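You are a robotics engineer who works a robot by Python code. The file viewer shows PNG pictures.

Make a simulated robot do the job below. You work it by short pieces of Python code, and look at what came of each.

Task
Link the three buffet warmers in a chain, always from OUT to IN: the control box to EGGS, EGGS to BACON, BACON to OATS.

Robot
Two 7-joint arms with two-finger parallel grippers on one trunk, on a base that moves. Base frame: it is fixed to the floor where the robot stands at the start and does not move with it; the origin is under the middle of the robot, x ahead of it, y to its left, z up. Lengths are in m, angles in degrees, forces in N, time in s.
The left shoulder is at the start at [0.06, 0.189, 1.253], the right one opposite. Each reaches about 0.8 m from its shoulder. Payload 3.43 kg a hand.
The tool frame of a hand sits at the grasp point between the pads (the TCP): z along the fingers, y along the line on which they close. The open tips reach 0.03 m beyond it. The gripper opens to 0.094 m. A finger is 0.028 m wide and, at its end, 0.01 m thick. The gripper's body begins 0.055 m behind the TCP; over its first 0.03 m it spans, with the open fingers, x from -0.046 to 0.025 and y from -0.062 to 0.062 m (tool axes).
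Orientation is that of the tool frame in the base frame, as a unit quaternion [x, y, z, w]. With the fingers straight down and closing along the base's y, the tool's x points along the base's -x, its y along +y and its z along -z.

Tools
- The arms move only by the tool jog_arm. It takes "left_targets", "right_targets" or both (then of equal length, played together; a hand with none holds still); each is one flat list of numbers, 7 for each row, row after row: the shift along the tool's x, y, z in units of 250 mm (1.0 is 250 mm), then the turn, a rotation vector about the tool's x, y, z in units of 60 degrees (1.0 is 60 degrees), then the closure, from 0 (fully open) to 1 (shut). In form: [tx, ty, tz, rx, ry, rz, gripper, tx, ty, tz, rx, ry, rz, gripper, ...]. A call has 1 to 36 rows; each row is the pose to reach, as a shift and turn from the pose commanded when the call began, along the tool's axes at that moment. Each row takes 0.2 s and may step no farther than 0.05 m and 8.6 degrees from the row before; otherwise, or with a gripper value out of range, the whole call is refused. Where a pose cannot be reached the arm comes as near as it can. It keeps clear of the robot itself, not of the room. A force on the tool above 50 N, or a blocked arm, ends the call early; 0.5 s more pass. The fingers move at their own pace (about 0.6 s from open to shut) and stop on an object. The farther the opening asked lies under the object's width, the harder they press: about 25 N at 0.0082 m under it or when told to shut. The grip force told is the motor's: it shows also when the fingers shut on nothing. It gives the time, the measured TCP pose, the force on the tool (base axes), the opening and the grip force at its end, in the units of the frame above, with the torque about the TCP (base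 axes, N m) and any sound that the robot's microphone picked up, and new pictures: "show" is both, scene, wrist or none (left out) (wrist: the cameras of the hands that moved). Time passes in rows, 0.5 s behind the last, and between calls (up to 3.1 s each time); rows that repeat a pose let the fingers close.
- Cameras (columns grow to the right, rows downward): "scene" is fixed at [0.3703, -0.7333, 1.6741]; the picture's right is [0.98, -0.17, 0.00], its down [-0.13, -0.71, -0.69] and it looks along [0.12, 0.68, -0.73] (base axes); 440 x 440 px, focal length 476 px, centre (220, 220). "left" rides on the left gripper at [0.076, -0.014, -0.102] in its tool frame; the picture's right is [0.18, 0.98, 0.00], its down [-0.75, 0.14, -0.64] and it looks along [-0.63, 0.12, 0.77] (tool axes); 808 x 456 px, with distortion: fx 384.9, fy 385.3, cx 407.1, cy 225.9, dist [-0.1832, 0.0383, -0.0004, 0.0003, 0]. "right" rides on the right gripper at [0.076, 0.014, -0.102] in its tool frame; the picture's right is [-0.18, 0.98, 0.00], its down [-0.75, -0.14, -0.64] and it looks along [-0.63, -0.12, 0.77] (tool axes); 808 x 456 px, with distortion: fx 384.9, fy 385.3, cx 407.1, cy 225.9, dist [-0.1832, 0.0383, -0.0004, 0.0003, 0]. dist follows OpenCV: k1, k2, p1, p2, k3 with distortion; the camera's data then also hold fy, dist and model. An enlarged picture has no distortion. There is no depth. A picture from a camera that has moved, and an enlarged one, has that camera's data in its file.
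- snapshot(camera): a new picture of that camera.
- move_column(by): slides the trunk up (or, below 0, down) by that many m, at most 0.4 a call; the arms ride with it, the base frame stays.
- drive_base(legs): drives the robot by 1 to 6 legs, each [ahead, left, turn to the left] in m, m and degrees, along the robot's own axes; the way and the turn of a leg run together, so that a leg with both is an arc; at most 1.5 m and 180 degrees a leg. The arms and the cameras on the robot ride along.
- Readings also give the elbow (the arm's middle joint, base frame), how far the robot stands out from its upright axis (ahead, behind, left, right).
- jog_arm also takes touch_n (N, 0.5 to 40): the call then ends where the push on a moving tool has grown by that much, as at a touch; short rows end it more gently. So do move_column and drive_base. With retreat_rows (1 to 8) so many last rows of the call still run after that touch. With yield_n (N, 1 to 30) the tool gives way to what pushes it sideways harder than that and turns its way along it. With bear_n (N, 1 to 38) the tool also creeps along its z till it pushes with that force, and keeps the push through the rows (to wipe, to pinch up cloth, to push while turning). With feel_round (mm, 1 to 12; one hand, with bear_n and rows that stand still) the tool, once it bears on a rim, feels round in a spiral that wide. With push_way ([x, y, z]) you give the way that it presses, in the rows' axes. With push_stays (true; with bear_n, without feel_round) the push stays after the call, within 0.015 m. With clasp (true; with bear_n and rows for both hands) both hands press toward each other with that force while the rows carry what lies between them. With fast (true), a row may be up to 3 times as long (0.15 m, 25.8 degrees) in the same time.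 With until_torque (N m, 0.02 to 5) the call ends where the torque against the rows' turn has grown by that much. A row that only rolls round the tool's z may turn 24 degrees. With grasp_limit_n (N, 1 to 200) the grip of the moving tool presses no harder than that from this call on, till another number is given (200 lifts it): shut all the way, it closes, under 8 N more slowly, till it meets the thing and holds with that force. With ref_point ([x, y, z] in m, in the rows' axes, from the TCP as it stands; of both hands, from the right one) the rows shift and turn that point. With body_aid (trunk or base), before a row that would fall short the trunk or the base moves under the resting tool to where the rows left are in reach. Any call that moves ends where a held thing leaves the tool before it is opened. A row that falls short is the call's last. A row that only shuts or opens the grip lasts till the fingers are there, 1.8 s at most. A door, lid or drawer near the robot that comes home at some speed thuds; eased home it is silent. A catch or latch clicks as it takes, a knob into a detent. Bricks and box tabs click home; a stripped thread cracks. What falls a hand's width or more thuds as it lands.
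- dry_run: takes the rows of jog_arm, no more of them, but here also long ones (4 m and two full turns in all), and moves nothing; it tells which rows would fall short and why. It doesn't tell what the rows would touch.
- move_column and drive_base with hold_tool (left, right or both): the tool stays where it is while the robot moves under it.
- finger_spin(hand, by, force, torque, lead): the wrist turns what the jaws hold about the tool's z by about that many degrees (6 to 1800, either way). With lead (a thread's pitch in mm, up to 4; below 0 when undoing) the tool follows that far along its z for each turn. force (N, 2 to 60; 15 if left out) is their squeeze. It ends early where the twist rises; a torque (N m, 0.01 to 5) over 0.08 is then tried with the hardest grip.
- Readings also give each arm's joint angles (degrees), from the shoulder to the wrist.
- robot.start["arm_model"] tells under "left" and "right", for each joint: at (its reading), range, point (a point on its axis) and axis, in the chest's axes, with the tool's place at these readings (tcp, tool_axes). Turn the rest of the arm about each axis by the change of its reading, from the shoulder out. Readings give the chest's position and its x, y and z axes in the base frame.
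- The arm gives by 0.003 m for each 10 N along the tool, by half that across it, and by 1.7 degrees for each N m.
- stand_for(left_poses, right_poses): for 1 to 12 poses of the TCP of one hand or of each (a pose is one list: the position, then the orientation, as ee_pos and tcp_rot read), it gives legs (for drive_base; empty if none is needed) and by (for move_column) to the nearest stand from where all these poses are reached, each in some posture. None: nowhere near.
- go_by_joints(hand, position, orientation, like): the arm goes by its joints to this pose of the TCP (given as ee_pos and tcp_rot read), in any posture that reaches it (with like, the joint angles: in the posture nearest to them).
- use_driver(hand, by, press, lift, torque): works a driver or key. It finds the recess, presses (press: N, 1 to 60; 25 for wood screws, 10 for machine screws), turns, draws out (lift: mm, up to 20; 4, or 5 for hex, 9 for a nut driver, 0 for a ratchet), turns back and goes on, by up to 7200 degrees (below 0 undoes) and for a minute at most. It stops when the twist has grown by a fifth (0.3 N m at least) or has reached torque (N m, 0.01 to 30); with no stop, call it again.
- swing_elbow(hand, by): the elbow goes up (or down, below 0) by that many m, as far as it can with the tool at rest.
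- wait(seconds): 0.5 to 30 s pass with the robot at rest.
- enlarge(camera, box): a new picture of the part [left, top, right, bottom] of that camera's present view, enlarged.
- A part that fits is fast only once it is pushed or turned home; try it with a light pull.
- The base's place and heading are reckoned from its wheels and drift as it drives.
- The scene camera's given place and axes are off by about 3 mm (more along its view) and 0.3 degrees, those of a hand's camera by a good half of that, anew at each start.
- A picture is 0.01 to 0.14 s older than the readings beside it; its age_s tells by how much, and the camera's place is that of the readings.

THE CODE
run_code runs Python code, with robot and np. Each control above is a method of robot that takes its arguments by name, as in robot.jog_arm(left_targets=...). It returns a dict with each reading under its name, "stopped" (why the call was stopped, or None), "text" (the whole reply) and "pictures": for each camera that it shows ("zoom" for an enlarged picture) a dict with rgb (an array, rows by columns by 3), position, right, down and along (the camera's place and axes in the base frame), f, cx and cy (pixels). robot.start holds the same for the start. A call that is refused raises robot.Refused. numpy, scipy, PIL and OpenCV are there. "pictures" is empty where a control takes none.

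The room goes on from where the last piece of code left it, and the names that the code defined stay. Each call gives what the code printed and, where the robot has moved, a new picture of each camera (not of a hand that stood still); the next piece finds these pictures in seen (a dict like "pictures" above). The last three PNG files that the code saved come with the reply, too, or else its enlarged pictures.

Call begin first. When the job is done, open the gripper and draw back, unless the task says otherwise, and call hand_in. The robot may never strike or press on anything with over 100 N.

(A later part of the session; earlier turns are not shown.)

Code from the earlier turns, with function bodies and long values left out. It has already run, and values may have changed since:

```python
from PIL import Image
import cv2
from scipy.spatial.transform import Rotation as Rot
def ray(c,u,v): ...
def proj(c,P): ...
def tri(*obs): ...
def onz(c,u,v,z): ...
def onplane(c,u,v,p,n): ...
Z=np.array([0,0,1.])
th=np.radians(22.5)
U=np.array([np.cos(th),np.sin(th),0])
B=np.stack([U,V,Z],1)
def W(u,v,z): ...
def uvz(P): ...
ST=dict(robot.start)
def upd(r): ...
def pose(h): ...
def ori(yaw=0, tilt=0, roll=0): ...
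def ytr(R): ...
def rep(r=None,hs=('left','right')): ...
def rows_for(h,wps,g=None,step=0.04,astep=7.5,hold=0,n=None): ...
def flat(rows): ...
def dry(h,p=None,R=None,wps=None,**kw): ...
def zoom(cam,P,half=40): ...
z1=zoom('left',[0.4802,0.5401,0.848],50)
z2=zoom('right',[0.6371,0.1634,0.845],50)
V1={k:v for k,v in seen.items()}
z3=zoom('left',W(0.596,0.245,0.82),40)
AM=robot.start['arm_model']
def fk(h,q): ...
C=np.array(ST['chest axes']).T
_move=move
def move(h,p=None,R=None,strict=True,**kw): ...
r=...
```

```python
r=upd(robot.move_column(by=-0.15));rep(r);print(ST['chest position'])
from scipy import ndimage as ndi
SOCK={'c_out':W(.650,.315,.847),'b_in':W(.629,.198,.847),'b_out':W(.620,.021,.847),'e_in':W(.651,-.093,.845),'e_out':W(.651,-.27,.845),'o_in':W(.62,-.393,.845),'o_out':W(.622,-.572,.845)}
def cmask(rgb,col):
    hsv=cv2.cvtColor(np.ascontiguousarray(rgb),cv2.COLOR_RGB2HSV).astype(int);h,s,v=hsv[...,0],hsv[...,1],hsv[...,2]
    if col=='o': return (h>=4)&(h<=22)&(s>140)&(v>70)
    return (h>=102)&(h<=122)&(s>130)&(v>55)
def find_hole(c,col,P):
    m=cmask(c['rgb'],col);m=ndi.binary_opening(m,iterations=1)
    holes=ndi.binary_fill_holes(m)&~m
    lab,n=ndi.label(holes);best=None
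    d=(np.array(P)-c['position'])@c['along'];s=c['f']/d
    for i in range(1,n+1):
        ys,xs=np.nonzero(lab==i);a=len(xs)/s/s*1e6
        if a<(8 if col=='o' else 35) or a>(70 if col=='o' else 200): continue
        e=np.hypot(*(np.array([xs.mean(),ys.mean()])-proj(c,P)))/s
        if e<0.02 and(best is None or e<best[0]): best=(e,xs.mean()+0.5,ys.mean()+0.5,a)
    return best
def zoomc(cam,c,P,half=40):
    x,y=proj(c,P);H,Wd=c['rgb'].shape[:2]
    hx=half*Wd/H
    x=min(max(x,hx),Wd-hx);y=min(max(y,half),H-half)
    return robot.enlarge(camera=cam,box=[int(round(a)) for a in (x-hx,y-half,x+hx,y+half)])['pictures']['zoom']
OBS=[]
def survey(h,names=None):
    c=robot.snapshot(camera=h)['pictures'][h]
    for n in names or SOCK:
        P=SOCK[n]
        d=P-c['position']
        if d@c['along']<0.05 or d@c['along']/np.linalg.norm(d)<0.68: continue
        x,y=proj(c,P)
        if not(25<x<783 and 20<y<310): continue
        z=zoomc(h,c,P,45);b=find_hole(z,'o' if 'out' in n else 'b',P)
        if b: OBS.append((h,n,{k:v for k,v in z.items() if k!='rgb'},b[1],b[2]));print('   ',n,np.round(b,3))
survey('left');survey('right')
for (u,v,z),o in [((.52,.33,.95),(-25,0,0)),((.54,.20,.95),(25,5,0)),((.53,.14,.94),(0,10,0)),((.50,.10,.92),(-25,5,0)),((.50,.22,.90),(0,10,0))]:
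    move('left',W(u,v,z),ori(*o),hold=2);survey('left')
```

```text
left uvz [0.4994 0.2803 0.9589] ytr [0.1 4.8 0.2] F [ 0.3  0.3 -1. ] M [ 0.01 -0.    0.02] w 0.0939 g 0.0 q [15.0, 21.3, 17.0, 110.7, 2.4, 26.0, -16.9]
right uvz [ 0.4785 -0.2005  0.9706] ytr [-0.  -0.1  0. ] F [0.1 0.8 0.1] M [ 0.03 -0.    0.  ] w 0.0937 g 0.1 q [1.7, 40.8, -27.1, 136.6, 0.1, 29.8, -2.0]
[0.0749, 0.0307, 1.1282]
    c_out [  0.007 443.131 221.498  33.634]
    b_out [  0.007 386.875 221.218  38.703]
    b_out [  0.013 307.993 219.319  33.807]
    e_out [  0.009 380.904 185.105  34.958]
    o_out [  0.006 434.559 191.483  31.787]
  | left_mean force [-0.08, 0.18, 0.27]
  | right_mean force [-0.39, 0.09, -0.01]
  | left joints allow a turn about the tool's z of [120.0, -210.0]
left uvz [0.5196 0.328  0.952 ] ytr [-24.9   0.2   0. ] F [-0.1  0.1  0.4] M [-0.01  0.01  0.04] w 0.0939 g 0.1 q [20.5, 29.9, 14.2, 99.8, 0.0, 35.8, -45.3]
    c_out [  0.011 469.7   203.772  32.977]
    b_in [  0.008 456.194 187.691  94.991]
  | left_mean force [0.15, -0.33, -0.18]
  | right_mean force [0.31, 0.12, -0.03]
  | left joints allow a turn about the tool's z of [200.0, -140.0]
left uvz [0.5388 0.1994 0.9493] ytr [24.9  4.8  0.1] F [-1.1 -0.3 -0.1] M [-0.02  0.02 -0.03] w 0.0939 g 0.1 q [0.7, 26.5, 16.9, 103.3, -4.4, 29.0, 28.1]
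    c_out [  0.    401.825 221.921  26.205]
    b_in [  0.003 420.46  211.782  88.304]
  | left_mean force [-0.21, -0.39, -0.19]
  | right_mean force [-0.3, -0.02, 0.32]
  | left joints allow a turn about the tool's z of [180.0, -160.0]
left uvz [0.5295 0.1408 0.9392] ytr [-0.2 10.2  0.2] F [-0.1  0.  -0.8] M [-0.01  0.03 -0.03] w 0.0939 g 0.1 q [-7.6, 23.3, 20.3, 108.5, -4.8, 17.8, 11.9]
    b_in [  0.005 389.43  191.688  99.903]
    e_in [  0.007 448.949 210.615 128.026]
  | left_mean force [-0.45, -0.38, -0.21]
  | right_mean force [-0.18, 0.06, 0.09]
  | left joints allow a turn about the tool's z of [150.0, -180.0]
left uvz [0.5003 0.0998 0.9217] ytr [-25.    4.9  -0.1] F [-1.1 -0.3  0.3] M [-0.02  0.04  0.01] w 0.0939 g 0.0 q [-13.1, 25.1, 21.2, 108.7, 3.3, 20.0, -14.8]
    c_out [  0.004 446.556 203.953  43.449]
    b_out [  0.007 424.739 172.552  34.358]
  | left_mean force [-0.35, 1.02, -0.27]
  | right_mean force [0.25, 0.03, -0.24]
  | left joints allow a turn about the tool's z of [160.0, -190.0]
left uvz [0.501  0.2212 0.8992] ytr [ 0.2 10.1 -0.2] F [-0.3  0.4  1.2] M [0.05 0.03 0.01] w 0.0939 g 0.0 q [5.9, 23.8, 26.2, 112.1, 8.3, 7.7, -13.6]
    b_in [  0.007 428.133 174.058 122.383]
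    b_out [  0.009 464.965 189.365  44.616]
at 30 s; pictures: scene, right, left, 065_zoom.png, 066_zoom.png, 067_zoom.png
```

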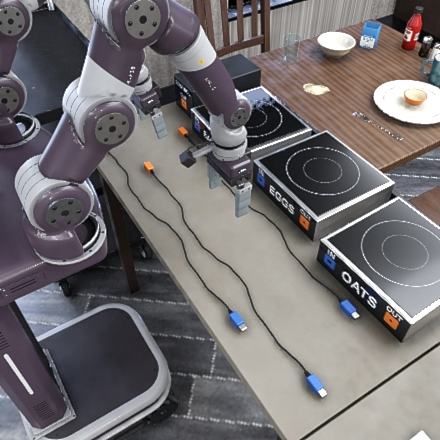

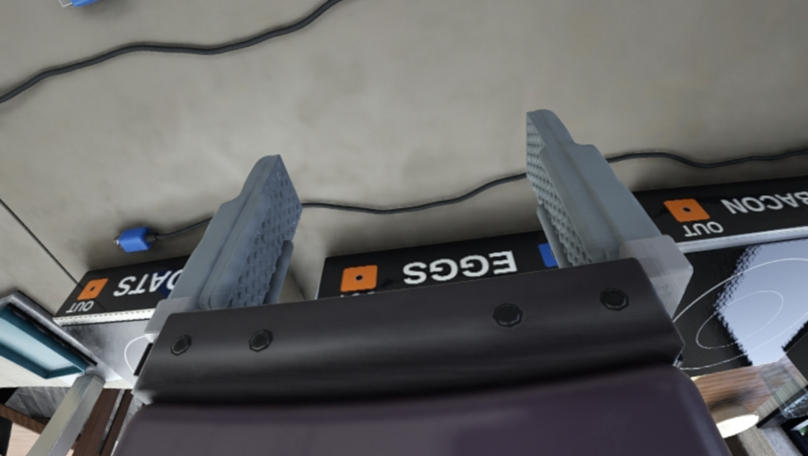

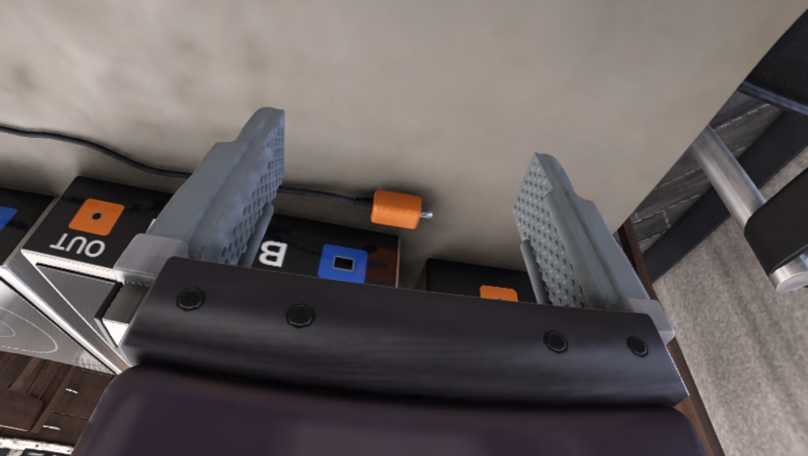

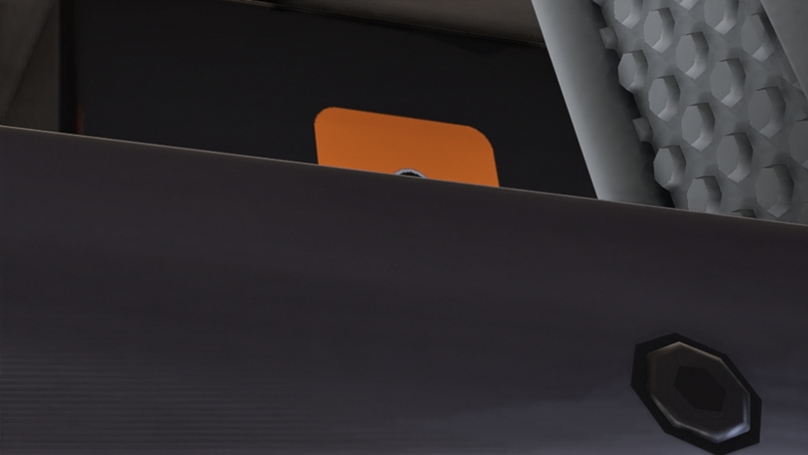

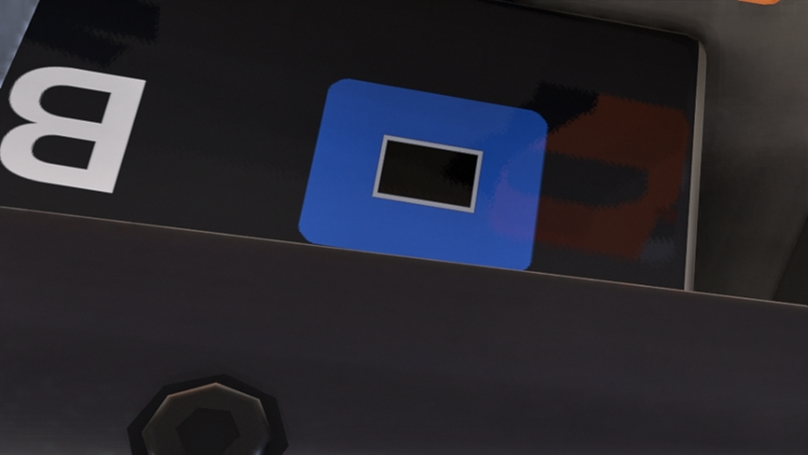

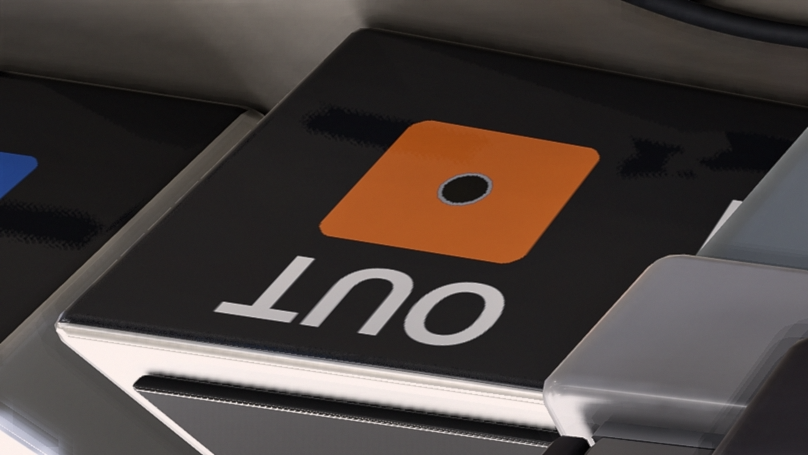

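```python
def rep(r=None,hs=('left','right')):
    if r is not None:
        if r.get('stopped'): print('STOPPED:',r['stopped'])
        for l in r['text'].split('\n'):
            k=l.split(':')[0]
            if k not in r and not l.startswith('at ') : print('  |',l)
        for k in r:
            if k not in robot.start and 'mean force' not in k and 'joints allow' not in k: print('  |',k,r[k])
    for h in hs:
        p,R=pose(h)
        F=r.get(h+'_mean force',ST[h+'_wrist_force']) if r is not None else ST[h+'_wrist_force']
        print(h,'uvz',uvz(p),'ytr',ytr(R).round(1),'F',(B.T@np.array(F)).round(1),'M',(B.T@np.array(ST[h+'_moment'])).round(2),'w',ST[h+'_width'],'g',ST[h+'_grip_force'],'q',ST[h+'_joint angles'])
move('left',W(.50,.30,1.04),ori(0,0),quiet=True);move('right',W(.50,-.2,1.04),ori(0,0),quiet=True)
r=upd(robot.move_column(by=-0.07));rep(r);print(ST['chest position'])
for (u,v,z),o in [((.54,-.10,.95),(0,10,0)),((.52,-.06,.93),(30,5,0)),((.54,-.17,.94),(-30,5,0)),((.54,-.28,.95),(0,10,0)),((.53,-.35,.93),(28,5,0)),((.51,-.40,.92),(0,10,0)),((.52,-.36,.97),(-30,0,0))]:
    move('right',W(u,v,z),ori(*o),hold=2);survey('right')
from scipy.optimize import least_squares
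CAL={'left':np.zeros(6),'right':np.zeros(6)}
def cc(c,h,cal=None):
    cal=CAL[h] if cal is None else cal
    c=dict(c);M=np.stack([c['right'],c['down'],c['along']],1)
    c['position']=c['position']+M@cal[:3]
    M=M@Rot.from_rotvec(cal[3:]).as_matrix()
    c['right'],c['down'],c['along']=M.T
    return c
def bundle():
    names=[n for n in SOCK if sum(o[1]==n for o in OBS)>=2]
    def res(x):
        cal={'left':x[:6],'right':x[6:12]};out=[]
        for h,n,c,a,b in OBS:
            if n not in names: continue
            P=x[12+3*names.index(n):][:3];c2=cc(c,h,cal[h])
            d=(P-c2['position'])@c2['along']
            out+=list((proj(c2,P)-[a,b])/c['f']*d/0.0004)
        out+=list(x[0:3]/.002)+list(x[3:6]/.003)+list(x[6:9]/.002)+list(x[9:12]/.003)
        return np.array(out)
    s=least_squares(res,np.r_[np.zeros(12),np.concatenate([SOCK[n] for n in names])],loss='soft_l1',x_scale=1e-3)
    CAL['left']=s.x[:6];CAL['right']=s.x[6:12]
    cov=np.linalg.inv(s.jac.T@s.jac);sd=np.sqrt(np.diag(cov))
    print(CAL,sd[:12]);print((s.fun[:-12]*0.4).round(1))
    for i,n in enumerate(names):
        SOCK[n]=s.x[12+3*i:][:3];print(n,uvz(SOCK[n]),sd[12+3*i:][:3],sum(o[1]==n for o in OBS))
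bundle()
```

```text
left uvz [0.4974 0.3002 0.9707] ytr [ 0.1  0.1 -0. ] F [-0.6  0.2  0.3] M [-0.02 -0.    0.01] w 0.0939 g 0.1 q [17.4, 17.1, 11.1, 104.9, 0.0, 46.6, -17.1]
right uvz [ 0.499  -0.2005  0.9689] ytr [-0.   0.   0.1] F [-0.1  0.  -0.4] M [-0.01  0.01  0.01] w 0.0937 g 0.1 q [1.8, 34.8, -27.4, 128.2, 0.0, 44.3, -2.0]
[0.0753, 0.0304, 1.0607]
right uvz [ 0.5427 -0.1     0.9497] ytr [-0.1  9.9 -0.2] F [ 0.2  0.2 -0.1] M [ 0.02  0.   -0.01] w 0.0937 g 0.0 q [-13.9, 39.0, -25.4, 124.6, -4.8, 32.3, 17.6]
    e_in [  0.006 375.358 194.612 106.602]
    o_in [  0.006 430.97  199.889  87.666]
right uvz [ 0.5182 -0.0601  0.9295] ytr [30.4  5.1 -0.1] F [ 0.1  0.5 -0.2] M [-0.04 -0.02  0.  ] w 0.0937 g 0.1 q [-18.5, 40.5, -23.0, 123.4, 1.5, 33.9, -13.2]
    b_out [  0.007 367.08  185.681  29.976]
right uvz [ 0.5395 -0.1702  0.9401] ytr [-30.2   5.3   0. ] F [-0.2 -0.2  0.1] M [ 0.01  0.02 -0.01] w 0.0937 g 0.0 q [-4.2, 38.5, -21.1, 121.6, -4.7, 36.6, 37.9]
    e_in [  0.007 321.667 225.751 112.863]
    e_out [  0.009 364.607 186.657  28.217]
right uvz [ 0.5402 -0.2795  0.9505] ytr [-0.4 10.1  0.2] F [ 0.3 -0.4 -0.3] M [ 0.    0.   -0.01] w 0.0937 g 0.1 q [14.0, 35.8, -19.7, 122.6, 5.1, 31.5, -17.8]
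    e_in [  0.009 320.097 228.44  113.507]
    e_out [  0.009 353.693 194.791  34.737]
    o_out [  0.006 429.201 200.247  30.605]
right uvz [ 0.5297 -0.3515  0.9287] ytr [28.5  4.6  0.2] F [ 0.  -0.6 -0. ] M [ 0.04 -0.03  0.  ] w 0.0937 g 0.1 q [24.2, 42.5, -18.8, 113.4, 5.9, 40.3, -57.3]
    b_out [  0.017 328.241 189.451  23.33 ]
    e_out [  0.01  358.153 171.184  33.195]
right uvz [ 0.5109 -0.3989  0.9214] ytr [-0.3 10.1  0. ] F [-0.2 -0.4 -0.3] M [-0.03  0.   -0.01] w 0.0937 g 0.0 q [32.0, 40.3, -16.5, 117.8, 10.7, 30.2, -40.8]
    o_in [  0.01  350.466 174.988 112.733]
right uvz [ 0.5198 -0.361   0.9697] ytr [-30.1   0.2   0. ] F [0.  0.2 0.2] M [ 0.02 -0.01  0.02] w 0.0937 g 0.0 q [24.1, 38.4, -18.6, 110.2, 0.1, 49.7, 5.9]
    e_out [  0.01  308.906 232.695  34.948]
    o_in [  0.006 362.688 210.859  78.641]
{'left': array([0.0007, 0.0006, 0.0019, 0.0001, 0.0003, 0.0011]), 'right': array([ 0.0006, -0.0008,  0.0002, -0.0003,  0.0058, -0.0017])} [0.0008 0.0012 0.0012 0.0026 0.002  0.0016 0.0011 0.0012 0.0012 0.0024 0.0037 0.0012]
[ 0.2 -0.5  0.1 -0.6  0.4 -0.2 -0.1  0.1 -0.2 -0.2 -0.1  0.3  0.   0.2  0.1  0.1 -0.2 -0.2  0.1 -0.4 -0.1 -0.  -0.1  0.  -0.6  0.   0.2  0.2  0.2
  0.4  0.   0.2  0.1 -0.2 -1.2  0.1  0.7  0.   0.4  0.3 -0.3 -0.7  0.1 -0.5  0.2  0.1 -0.   0.1  0.1  0.1  0.2  1.2 -0.5 -0.1 -1.  -0.1]
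c_out [0.6595 0.3251 0.8365] [0.0007 0.0007 0.0017] 4
b_in [0.6338 0.2    0.8361] [0.0006 0.0006 0.0016] 4
b_out [0.6233 0.0203 0.8361] [0.001  0.0006 0.0014] 6
e_in [ 0.6521 -0.0935  0.8362] [0.0009 0.0006 0.0015] 4
e_out [ 0.6494 -0.2733  0.8364] [0.0006 0.0006 0.0015] 5
o_in [ 0.6204 -0.3968  0.8356] [0.0011 0.0007 0.0018] 3
o_out [ 0.64   -0.606   0.8173] [0.0218 0.0163 0.0155] 2
at 46 s; pictures: scene, right, left, 107_zoom.png, 108_zoom.png, 109_zoom.png
```

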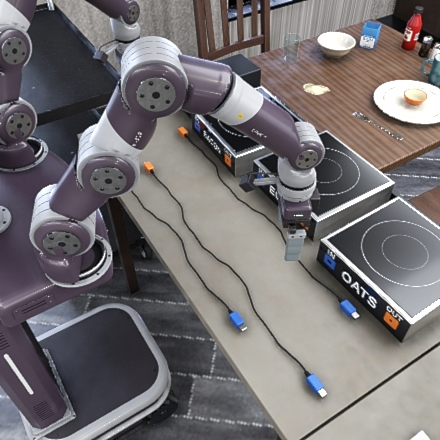

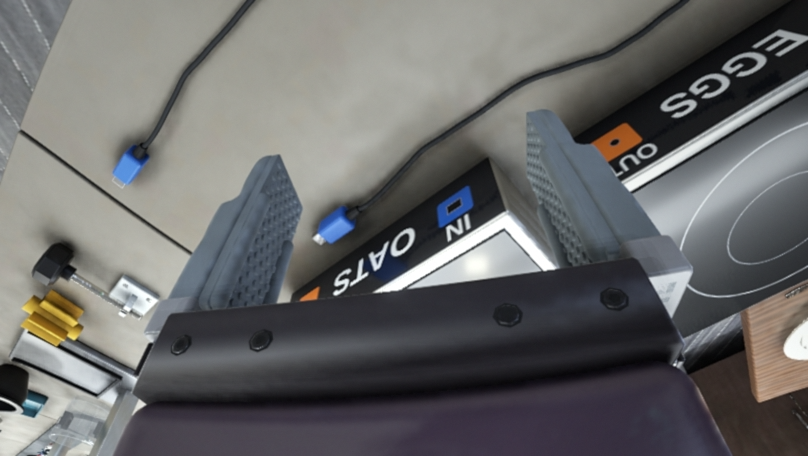

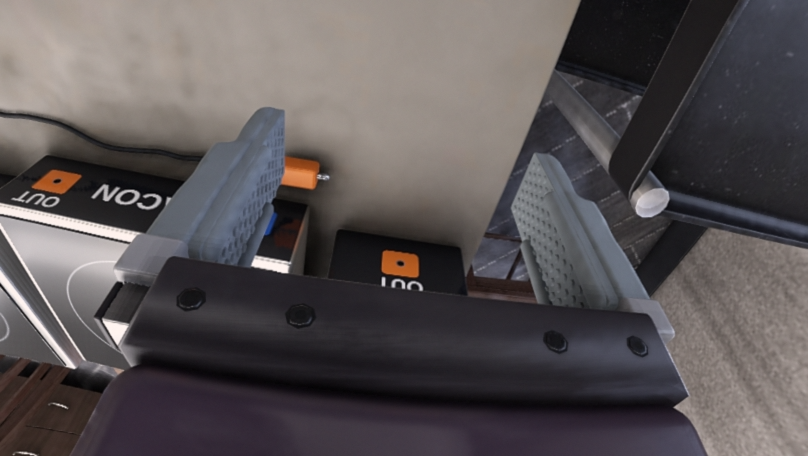

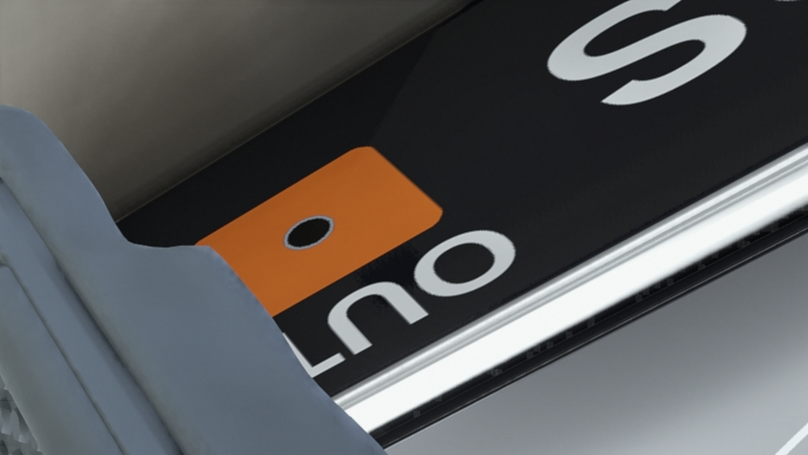

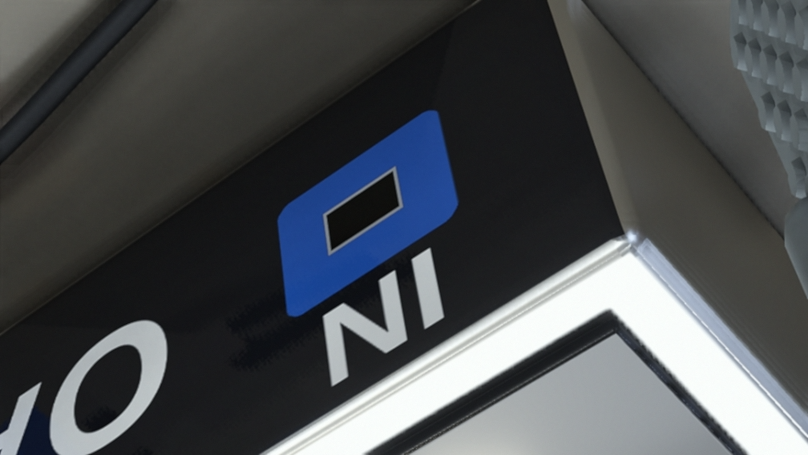

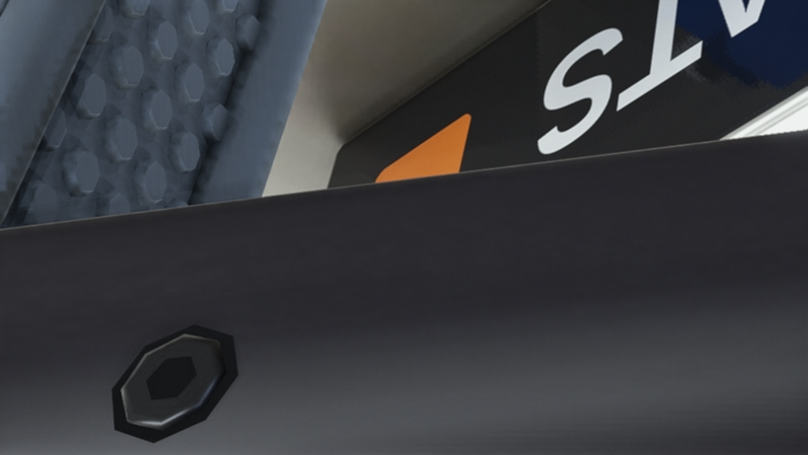

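```python
c=cc(z1,'left')
for n,p in [('bot R',(790,95)),('bot mid',(300,13)),('plate TL',(375,117)),('plate TR',(559,148)),('plate BR',(551,290)),('plate BL',(360,260)),('hole',(462,201))]:
    print('ctrl',n,uvz(onplane(c,*p,SOCK['c_out'],U)))
c=cc(V1['left'],'left')
for n,p in [('botL',(346,134)),('botR',(489,155)),('topL',(321,260)),('topR',(491,283))]:
    print('ctrl',n,uvz(onplane(c,*p,SOCK['c_out'],U)))
c=cc(z2,'right')
for n,p in [('bot',(565,11)),('bot2',(0,98)),('top',(650,378)),('h1',(330,184)),('h2',(416,171)),('h3',(423,226)),('h4',(336,238)),('i1',(334,187)),('i2',(412,176)),('i3',(418,222)),('i4',(339,234))]:
    print('eggs',n,uvz(onplane(c,*p,SOCK['e_in'],U)))
# finger in tool frame (left cam nominal), inner face y=-0.047
def toolcam(h,c=None):
    s=-1 if h=='left' else 1
    p,R=pose(h);c=cc(c or robot.snapshot(camera=h)['pictures'][h],h);d=dict(c)
    d['position']=R.inv().apply(c['position']-p)
    for k in('right','down','along'): d[k]=R.inv().apply(c[k])
    return d
tl=toolcam('left');print({k:v for k,v in tl.items() if k!='rgb'})
for p in [(284,110),(284,170),(272,205)]: print(onplane(tl,*p,[0,-.047,0],np.array([0,1.,0])))
for p in [(535,154),(512,205),(540,300)]: print(onplane(tl,*p,[0,.047,0],np.array([0,1.,0])))
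for p in [(278,108),(258,110),(238,142),(217,143),(143,235),(114,268)]: print(onplane(tl,*p,[0.014,0,0],np.array([1.,0,0])))
for p in [(540,153),(556,158),(578,196),(594,203),(648,300)]: print(onplane(tl,*p,[0.014,0,0],np.array([1.,0,0])))
r=robot.enlarge(camera='scene',box=[255,165,335,270])
r=robot.enlarge(camera='left',box=[470,130,700,340])
```

```text
ctrl bot R [0.6595 0.384  0.8029]
ctrl bot mid [0.6595 0.2952 0.803 ]
ctrl plate TL [0.6595 0.3101 0.8219]
ctrl plate TR [0.6595 0.3422 0.8222]
ctrl plate BR [0.6595 0.342  0.8503]
ctrl plate BL [0.6595 0.3101 0.8501]
ctrl hole [0.6595 0.3261 0.8359]
ctrl botL [0.6595 0.2681 0.8033]
ctrl botR [0.6595 0.3844 0.8003]
ctrl topL [0.6595 0.2672 0.9079]
ctrl topR [0.6595 0.3839 0.9088]
eggs bot [ 0.6521 -0.0583  0.8047]
eggs bot2 [ 0.6521 -0.1577  0.8035]
eggs top [ 0.6521 -0.0558  0.8761]
eggs h1 [ 0.6521 -0.1012  0.8323]
eggs h2 [ 0.6521 -0.0868  0.8323]
eggs h3 [ 0.6521 -0.0868  0.8431]
eggs h4 [ 0.6521 -0.1011  0.8429]
eggs i1 [ 0.6521 -0.1006  0.833 ]
eggs i2 [ 0.6521 -0.0876  0.8332]
eggs i3 [ 0.6521 -0.0876  0.8422]
eggs i4 [ 0.6521 -0.1006  0.8422]
{'position': array([ 0.0738, -0.0134, -0.1004]), 'right': array([ 0.184 ,  0.9829, -0.0001]), 'down': array([-0.7526,  0.1408, -0.6432]), 'along': array([-0.6322,  0.1184,  0.7656]), 'f': 384.9, 'cx': 407.1, 'cy': 225.9, 'fy': 385.3, 'dist': array([-0.1832,  0.0383, -0.0004,  0.0003,  0.    ]), 'model': 'radial', 'age_s': 0.034}
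[ 0.0126 -0.047   0.0287]
[-0.0132 -0.047   0.0287]
[-0.0171 -0.047   0.0106]
[0.0137 0.047  0.0253]
[-0.0114  0.047   0.0261]
[-0.0133  0.047  -0.0227]
[ 0.014  -0.0487  0.0267]
[ 0.014  -0.0548  0.0229]
[ 0.014  -0.0536 -0.0003]
[ 0.014  -0.0593 -0.0024]
[ 0.014  -0.0604 -0.0438]
[ 0.014  -0.0616 -0.054 ]
[0.014  0.0493 0.0264]
[0.014  0.0556 0.0249]
[0.014  0.0555 0.0001]
[ 0.014   0.0607 -0.0024]
[ 0.014   0.0603 -0.0436]
at 46 s; pictures: 112_zoom.png, 113_zoom.png
```

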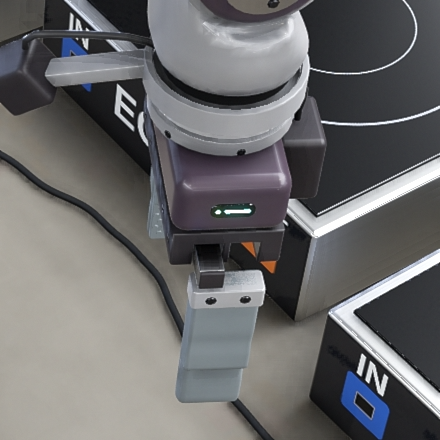

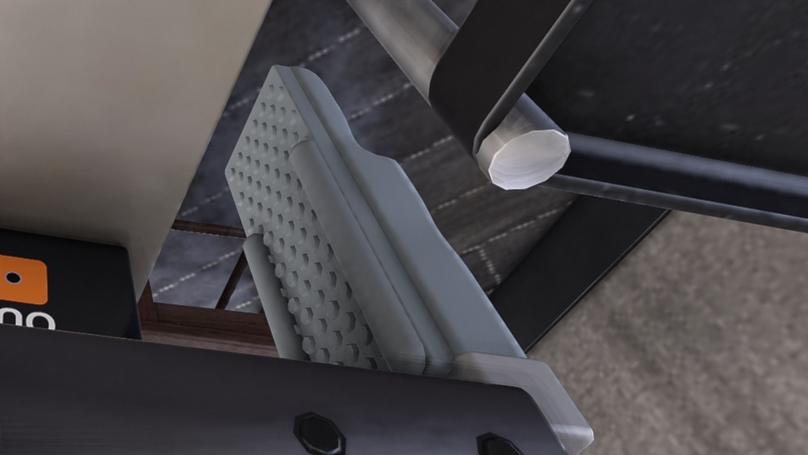

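```python
TZ=0.801
def blob(c,col,P):
    m=ndi.binary_opening(cmask(c['rgb'],col),iterations=2)
    lab,n=ndi.label(m);p=proj(c,P)
    best=None
    for i in range(1,n+1):
        ys,xs=np.nonzero(lab==i)
        if len(xs)<150: continue
        d=np.hypot(xs.mean()-p[0],ys.mean()-p[1])
        if best is None or d<best[0]: best=(d,xs,ys)
    pts=np.stack([best[1],best[2]],1).astype(np.int32)
    return cv2.convexHull(pts)[:,0,:]+0.5
ANG=np.linspace(0,2*np.pi,48,endpoint=False);DIRS=np.stack([np.cos(ANG),np.sin(ANG)],1)
SG=np.array([[a,b,c] for a in(-1,1) for b in(-1,1) for c in(-1,1)])
def support(c,cen,Rp,dims,rad):
    Ps=cen+Rp.apply(SG*(np.array(dims)/2-rad));out=[]
    for P in Ps:
        d=P-c['position'];dep=d@c['along'];x=d@c['right']/dep;y=d@c['down']/dep
        out.append(DIRS@proj(c,P)+rad*c['f']/dep*np.sqrt(1+(DIRS@[x,y])**2))
    return np.max(out,0)
def yawR(y): return Rot.from_euler('z',np.degrees(th)+y,degrees=True)
def fitfull(views,col,P,yaw):
    hs=[(c,(blob(c,col,P)@DIRS.T).max(0)) for c in views]
    def res(x):
        out=[]
        for c,s in hs:
            dep=(x[:3]-c['position'])@c['along']
            out+=list((support(c,x[:3],yawR(x[3]*1000),x[4:7],x[7])-s)/c['f']*dep*1000)
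        return np.array(out)
    s=least_squares(res,np.r_[P,yaw/1000,.031,.02,.017,.002],loss='soft_l1',f_scale=.3,x_scale=1e-3)
    print('cen',uvz(s.x[:3]),'yaw',s.x[3]*1000,'dims',s.x[4:],'rms',np.sqrt(np.mean(s.fun**2)));return s.x
def look(h,P,half=45):
    c=robot.snapshot(camera=h)['pictures'][h]
    return cc(zoomc(h,c,P,half),h)
move('right',W(.48,-.36,.96),ori(0,5),quiet=True)
Po=W(.602,.246,.81)
vs=[cc(z3,'left')]
move('left',W(.54,.23,.93),ori(30,5),hold=2);vs.append(look('left',Po))
move('left',W(.598,.21,.94),ori(88,10),hold=2);vs.append(look('left',Po))
xo=fitfull(vs,'o',Po,88)
```

```text
left uvz [0.541  0.2307 0.9298] ytr [29.9  4.6  0. ] F [ 0.2 -0.   0.2] M [-0.    0.02 -0.03] w 0.0939 g 0.1 q [5.1, 22.1, 14.1, 102.4, -3.3, 37.0, 27.3]
left uvz [0.598  0.2095 0.9401] ytr [88.1 10.1 -0.4] F [-0.1  0.2  0. ] M [ 0.01  0.02 -0.01] w 0.0939 g 0.1 q [-1.7, 33.3, 10.4, 85.1, -13.0, 51.5, 98.1]
cen [0.5987 0.2302 0.811 ] yaw 88.24290954561839 dims [0.0313 0.0177 0.0177 0.003 ] rms 0.862557544174224
at 52 s; pictures: scene, right, left, 117_zoom.png, 120_zoom.png
```

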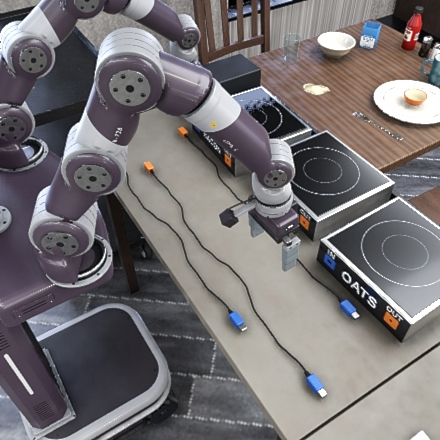

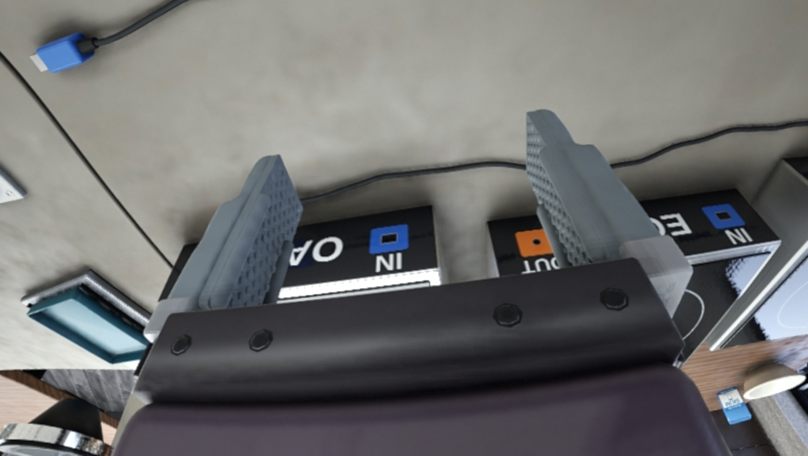

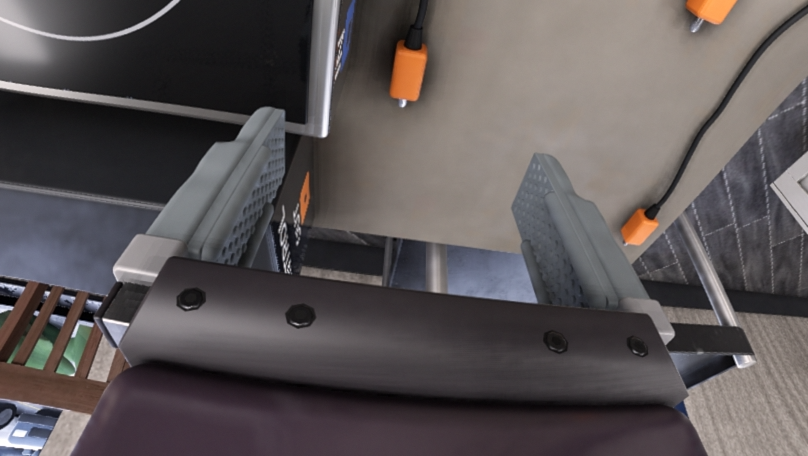

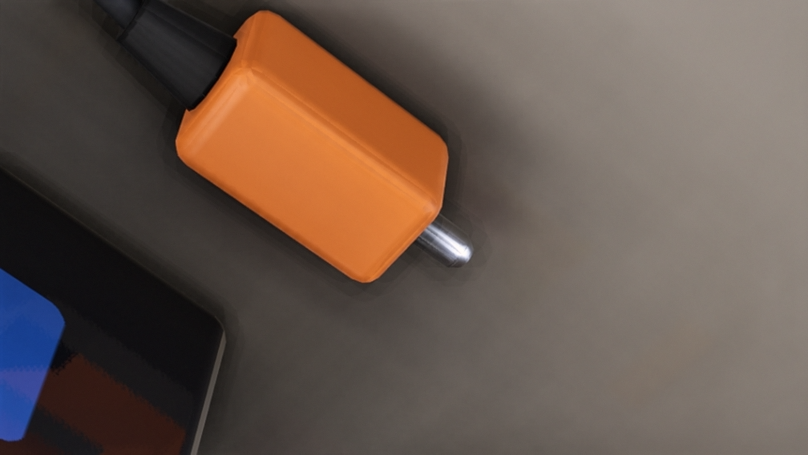

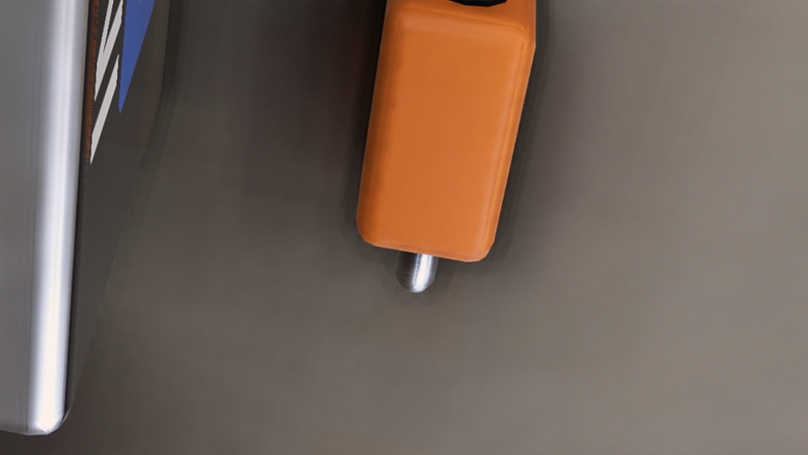

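```python
Po=xo[:3]
vs=vs[:2]+[look('left',Po,50)]
xo=fitfull(vs,'o',Po,88)
TIP=0.029
def grasp_pose(cen,yaw,tilt=15,back=0.003,tipz=0.0055):
    R=ori(yaw,tilt);f=yawR(yaw).apply([1,0,0])
    tip=np.array(cen)-f*back;tip[2]=TZ+tipz
    return tip-R.apply([0,0,TIP]),R
pg,Rg=grasp_pose(xo[:3],xo[3]*1000)
move('left',pg+Z*0.075,Rg,g=0.64,hold=3)
move('left',pg+Z*0.03,Rg,hold=2,step=0.02)
vs.append(look('left',xo[:3],70))
```

```text
cen [0.5994 0.23   0.8102] yaw 88.96468703387617 dims [0.0316 0.0177 0.0174 0.0027] rms 0.5887120236386761
left uvz [0.5987 0.2193 0.9085] ytr [88.6 15.   0.1] F [ 0.4  0.3 -0.4] M [-0.03  0.01 -0.01] w 0.0336 g 0.1 q [-2.5, 36.1, 12.5, 84.6, -20.0, 48.8, 104.8]
left uvz [0.5982 0.2198 0.8641] ytr [89.2 15.   0.2] F [ 0.2  0.1 -0.4] M [0.01 0.01 0.04] w 0.0336 g 0.0 q [-2.6, 40.2, 14.9, 83.4, -21.8, 44.1, 107.9]
at 54 s; pictures: scene, left, 123_zoom.png, 127_zoom.png
```

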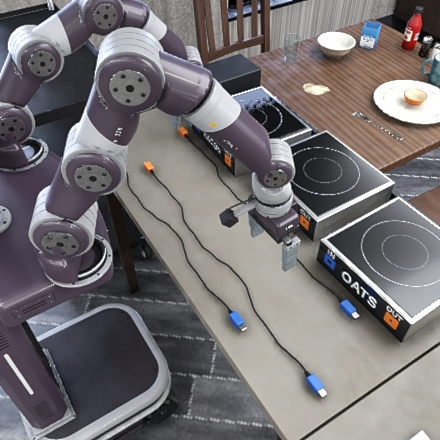

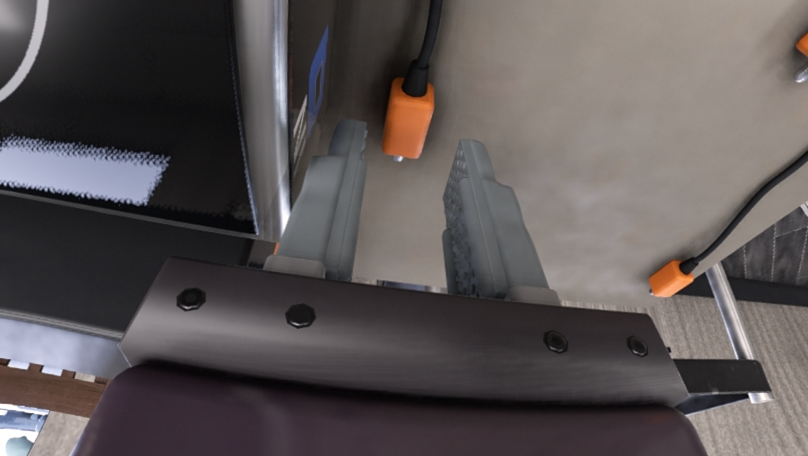

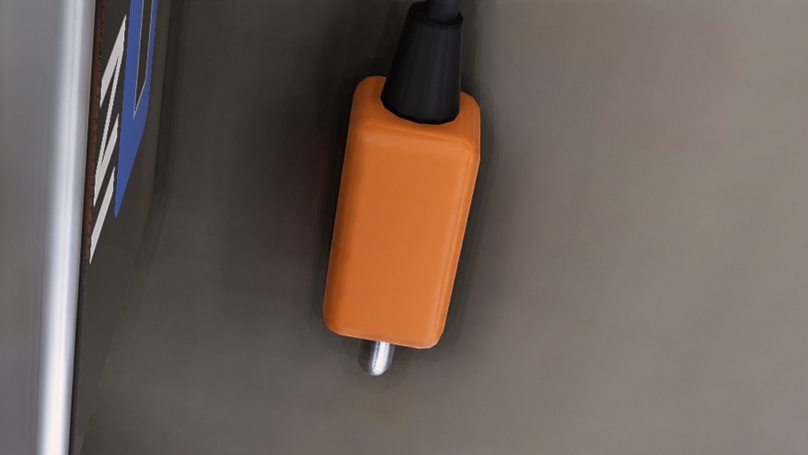

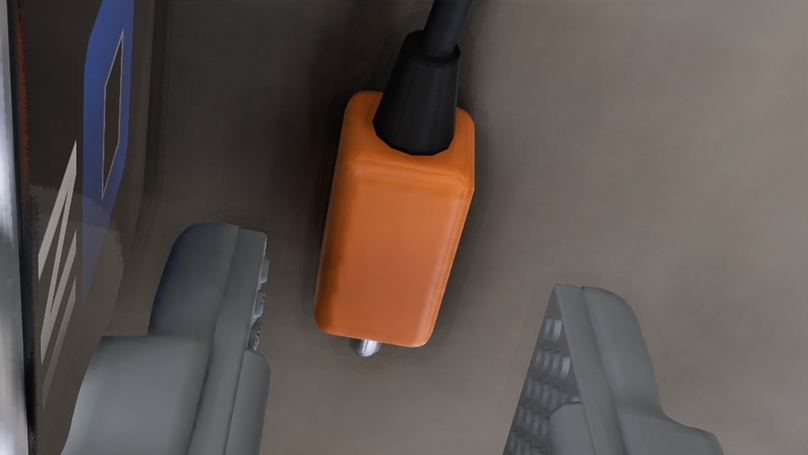

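```python
xo=fitfull(vs,'o',xo[:3],88)
pg,Rg=grasp_pose(xo[:3],xo[3]*1000)
move('left',pg+Z*0.028,Rg,g=0.69,hold=3)
r=move('left',pg,Rg,step=0.005,touch_n=4,hold=2)
print(uvz(pg))
zz=look('left',xo[:3],70)
```

```text
cen [0.6001 0.2299 0.8093] yaw 89.00402438713525 dims [0.0318 0.0178 0.0176 0.0029] rms 0.6367205485461609
left uvz [0.6011 0.2187 0.8636] ytr [89.2 15.   0.2] F [ 0.1 -0.4  0.4] M [-0.02 -0.02  0.  ] w 0.0288 g 0.1 q [-2.6, 40.8, 14.7, 82.8, -21.7, 44.4, 107.8]
left uvz [0.6006 0.2203 0.8339] ytr [89.2 15.2 -0.4] F [0. 0. 0.] M [-0.01 -0.03  0.  ] w 0.0288 g 0.0 q [-2.6, 43.2, 16.7, 82.2, -23.9, 40.4, 110.6]
[0.5999 0.2194 0.8345]
at 57 s; pictures: scene, left, 132_zoom.png
```

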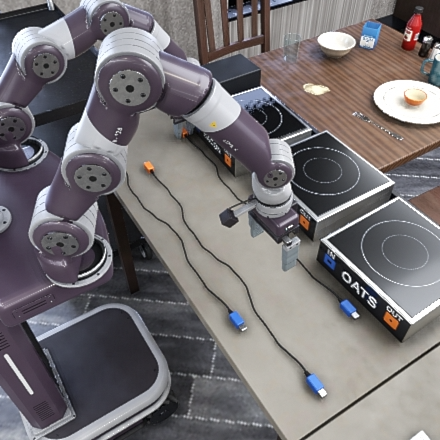

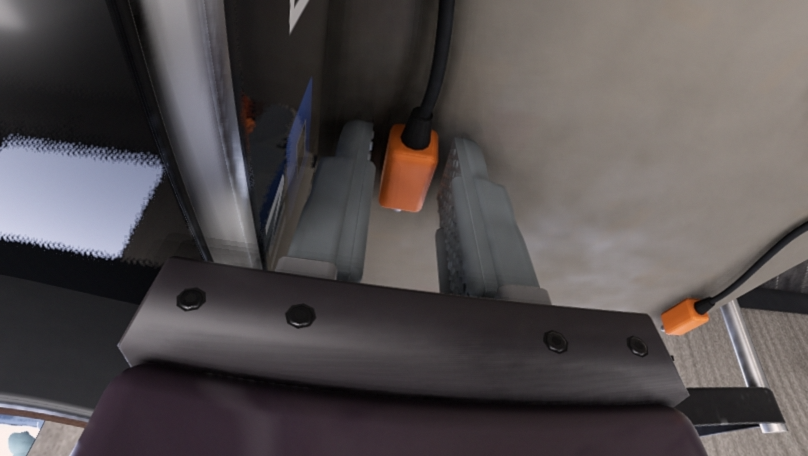

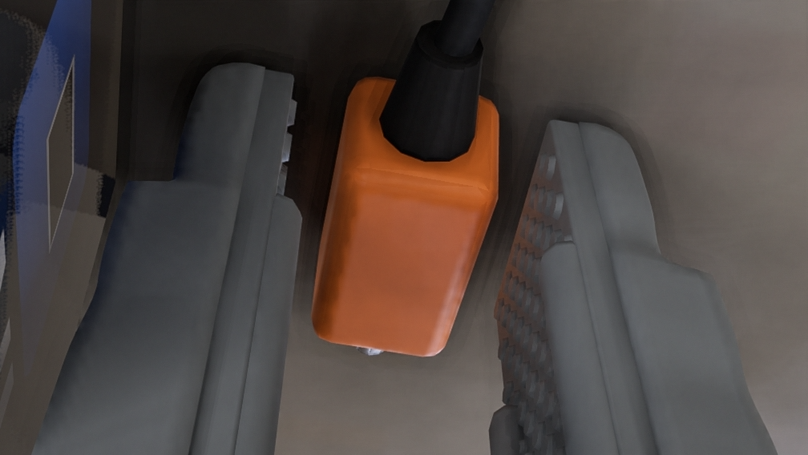

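```python
r=move('left',None,None,g=1.0,hold=5)
zg=look('left',xo[:3],70)
p,R=pose('left')
move('left',p+Z*0.035-U*0.015,R,step=0.01,hold=1)
move('left',W(0.57,0.29,0.87),ori(0,15),step=0.015,astep=5,hold=2)
p,R=pose('left')
zg2=look('left',p+R.apply([-.004,0,.024]),70)
```

```text
left uvz [0.6006 0.2205 0.834 ] ytr [88.8 15.2 -0.3] F [ 0. -0.  0.] M [-0.    0.02  0.01] w 0.0169 g 25.0 q [-2.6, 43.2, 16.7, 82.3, -23.9, 40.3, 110.2]
left uvz [0.585  0.2201 0.8692] ytr [88.7 15.2 -0.2] F [-0.1 -0.6  1. ] M [ 0.03 -0.02 -0.01] w 0.0169 g 25.0 q [-2.7, 36.6, 16.8, 87.1, -23.2, 41.8, 109.2]
left uvz [0.5697 0.2903 0.8704] ytr [ 0.4 15.3 -0.3] F [-0.2  0.1  0. ] M [-0.01  0.    0.  ] w 0.0169 g 24.7 q [15.4, 30.4, 15.8, 102.7, 14.5, 16.8, -28.2]
at 64 s; pictures: scene, left, 136_zoom.png, 140_zoom.png
```

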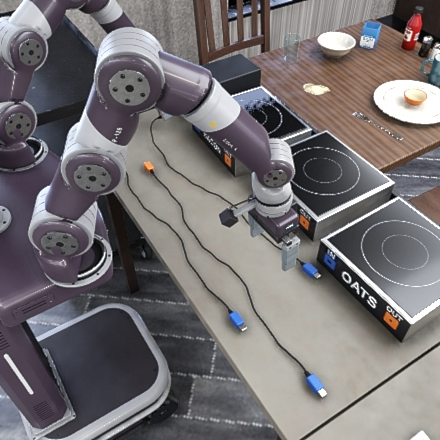

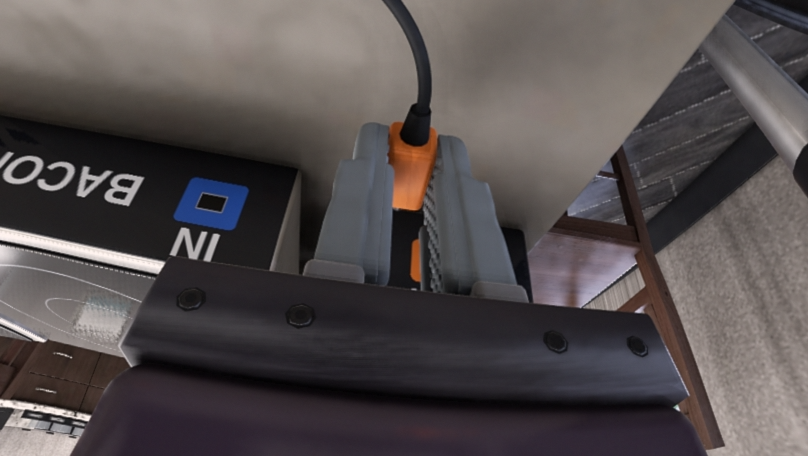

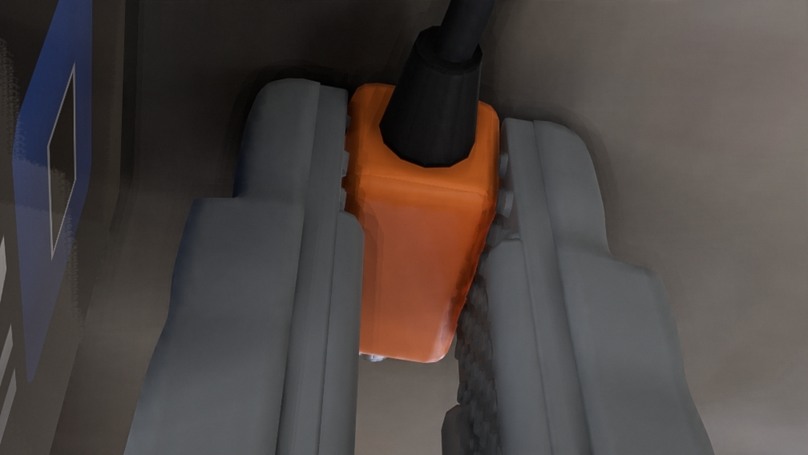

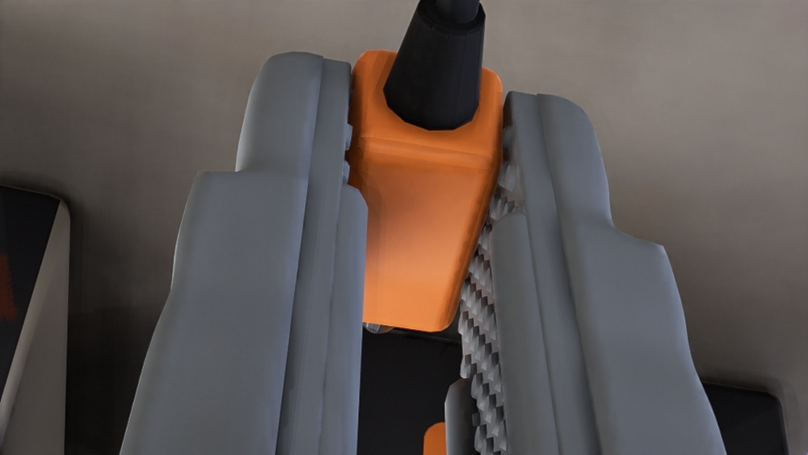

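```python
HELD={}
def set_held(h,cen,yaw,p,R):
    HELD[h]=(R.inv().apply(np.array(cen)-p),R.inv()*yawR(yaw))
set_held('left',W(.6006,.2301,.8095),88.8,W(.6006,.2205,.834),ori(88.8,15.2,-0.3))
def plug_pose(h):
    p,R=pose(h);o,Q=HELD[h];return p+R.apply(o),R*Q
def tool_for(h,cen,yaw,pitch=0,roll=0):
    o,Q=HELD[h];R=yawR(yaw)*Rot.from_euler('YX',[-pitch,roll],degrees=True)*Q.inv();return np.array(cen)-R.apply(o),R
FY={'c':0.,'b':-3.3,'e':-0.9,'o':0.}
def at_socket(h,n,gap,dv=0,dz=0,nose=0.026):
    y=FY[n[0]];Rf=yawR(y)
    return tool_for(h,SOCK[n]+Rf.apply([-(gap+nose),dv,dz]),y)
def settle(h,p,R,it=2,tol=0.0004):
    r=move(h,p,R,step=0.012,astep=4,hold=2,quiet=True)
    for i in range(it):
        pc,Rc=pose(h)
        if np.linalg.norm(pc-p)<tol and (Rc.inv()*R).magnitude()<0.006: break
        r=move(h,p,R,hold=2,quiet=True)
    rep(r,(h,));return r
move('left',W(0.575,0.325,0.865),ori(0,15),step=0.015,quiet=True)
p,R=at_socket('left','c_out',0.008);print(uvz(p),ytr(R));settle('left',p,R)
wps=[(W(.50,-.10,.96),ori(30,12)),(W(.555,.08,.93),ori(65,22))]
dry('right',wps=wps)
```

```text
[0.6159 0.3249 0.861 ] [ 0.  15.2 -0.3]
left uvz [0.6152 0.3251 0.86  ] ytr [-0.  15.2 -0.6] F [ 0.1 -0.4  0.1] M [0.01 0.02 0.04] w 0.0169 g 25.0 q [18.4, 40.1, 12.4, 89.7, 13.1, 23.9, -29.5]
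every row is in reach
at 68 s; pictures: scene, left
```

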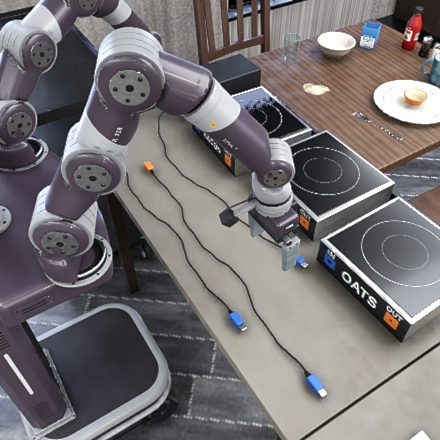

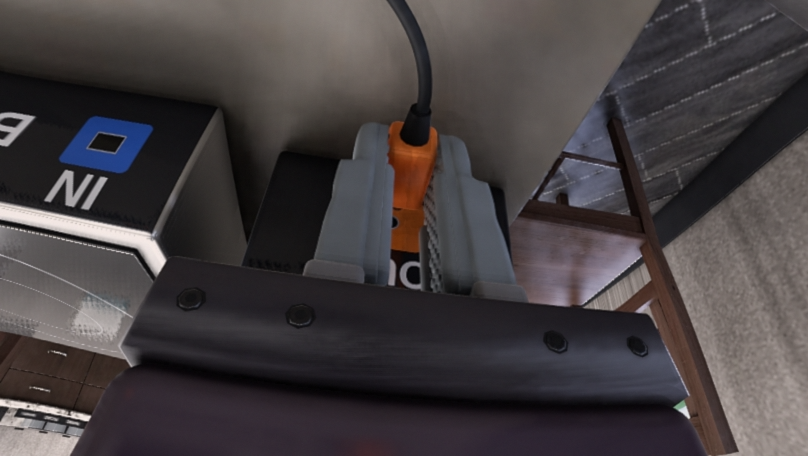

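```python
move('right',wps=wps,step=0.03,astep=6,hold=2)
def mark(c,pts,fn):
    im=c['rgb'].copy()
    for P,col in pts:
        x,y=proj(c,P);cv2.drawMarker(im,(int(round(x)),int(round(y))),col,cv2.MARKER_CROSS,14,1)
    Image.fromarray(im).save(fn)
def both(h,n,nose=0.026,half=38,other=True):
    cen,Rp=plug_pose(h);tip=cen+Rp.apply([nose,0,0]);out={}
    print('tip-socket',(yawR(FY[n[0]]).inv().apply(tip-SOCK[n])*1000).round(1))
    for k in ([h,'right' if h=='left' else 'left'] if other else [h]):
        c=look(k,(tip+SOCK[n])/2,half if k!=h else 45);out[k]=c
        mark(c,[(tip,(0,255,0)),(SOCK[n],(255,0,0))],f'm_{k}.png')
    return out
o=both('left','c_out')
```

```text
right uvz [0.5545 0.0814 0.932 ] ytr [65.2 22.2  0.3] F [0.1 0.5 0.1] M [-0.   -0.01 -0.03] w 0.0937 g 0.1 q [-27.8, 41.7, -9.9, 105.0, 29.2, 28.4, -61.6]
tip-socket [-7.5 -0.  -2.2]
at 72 s; pictures: scene, right, m_left.png, m_right.png
```

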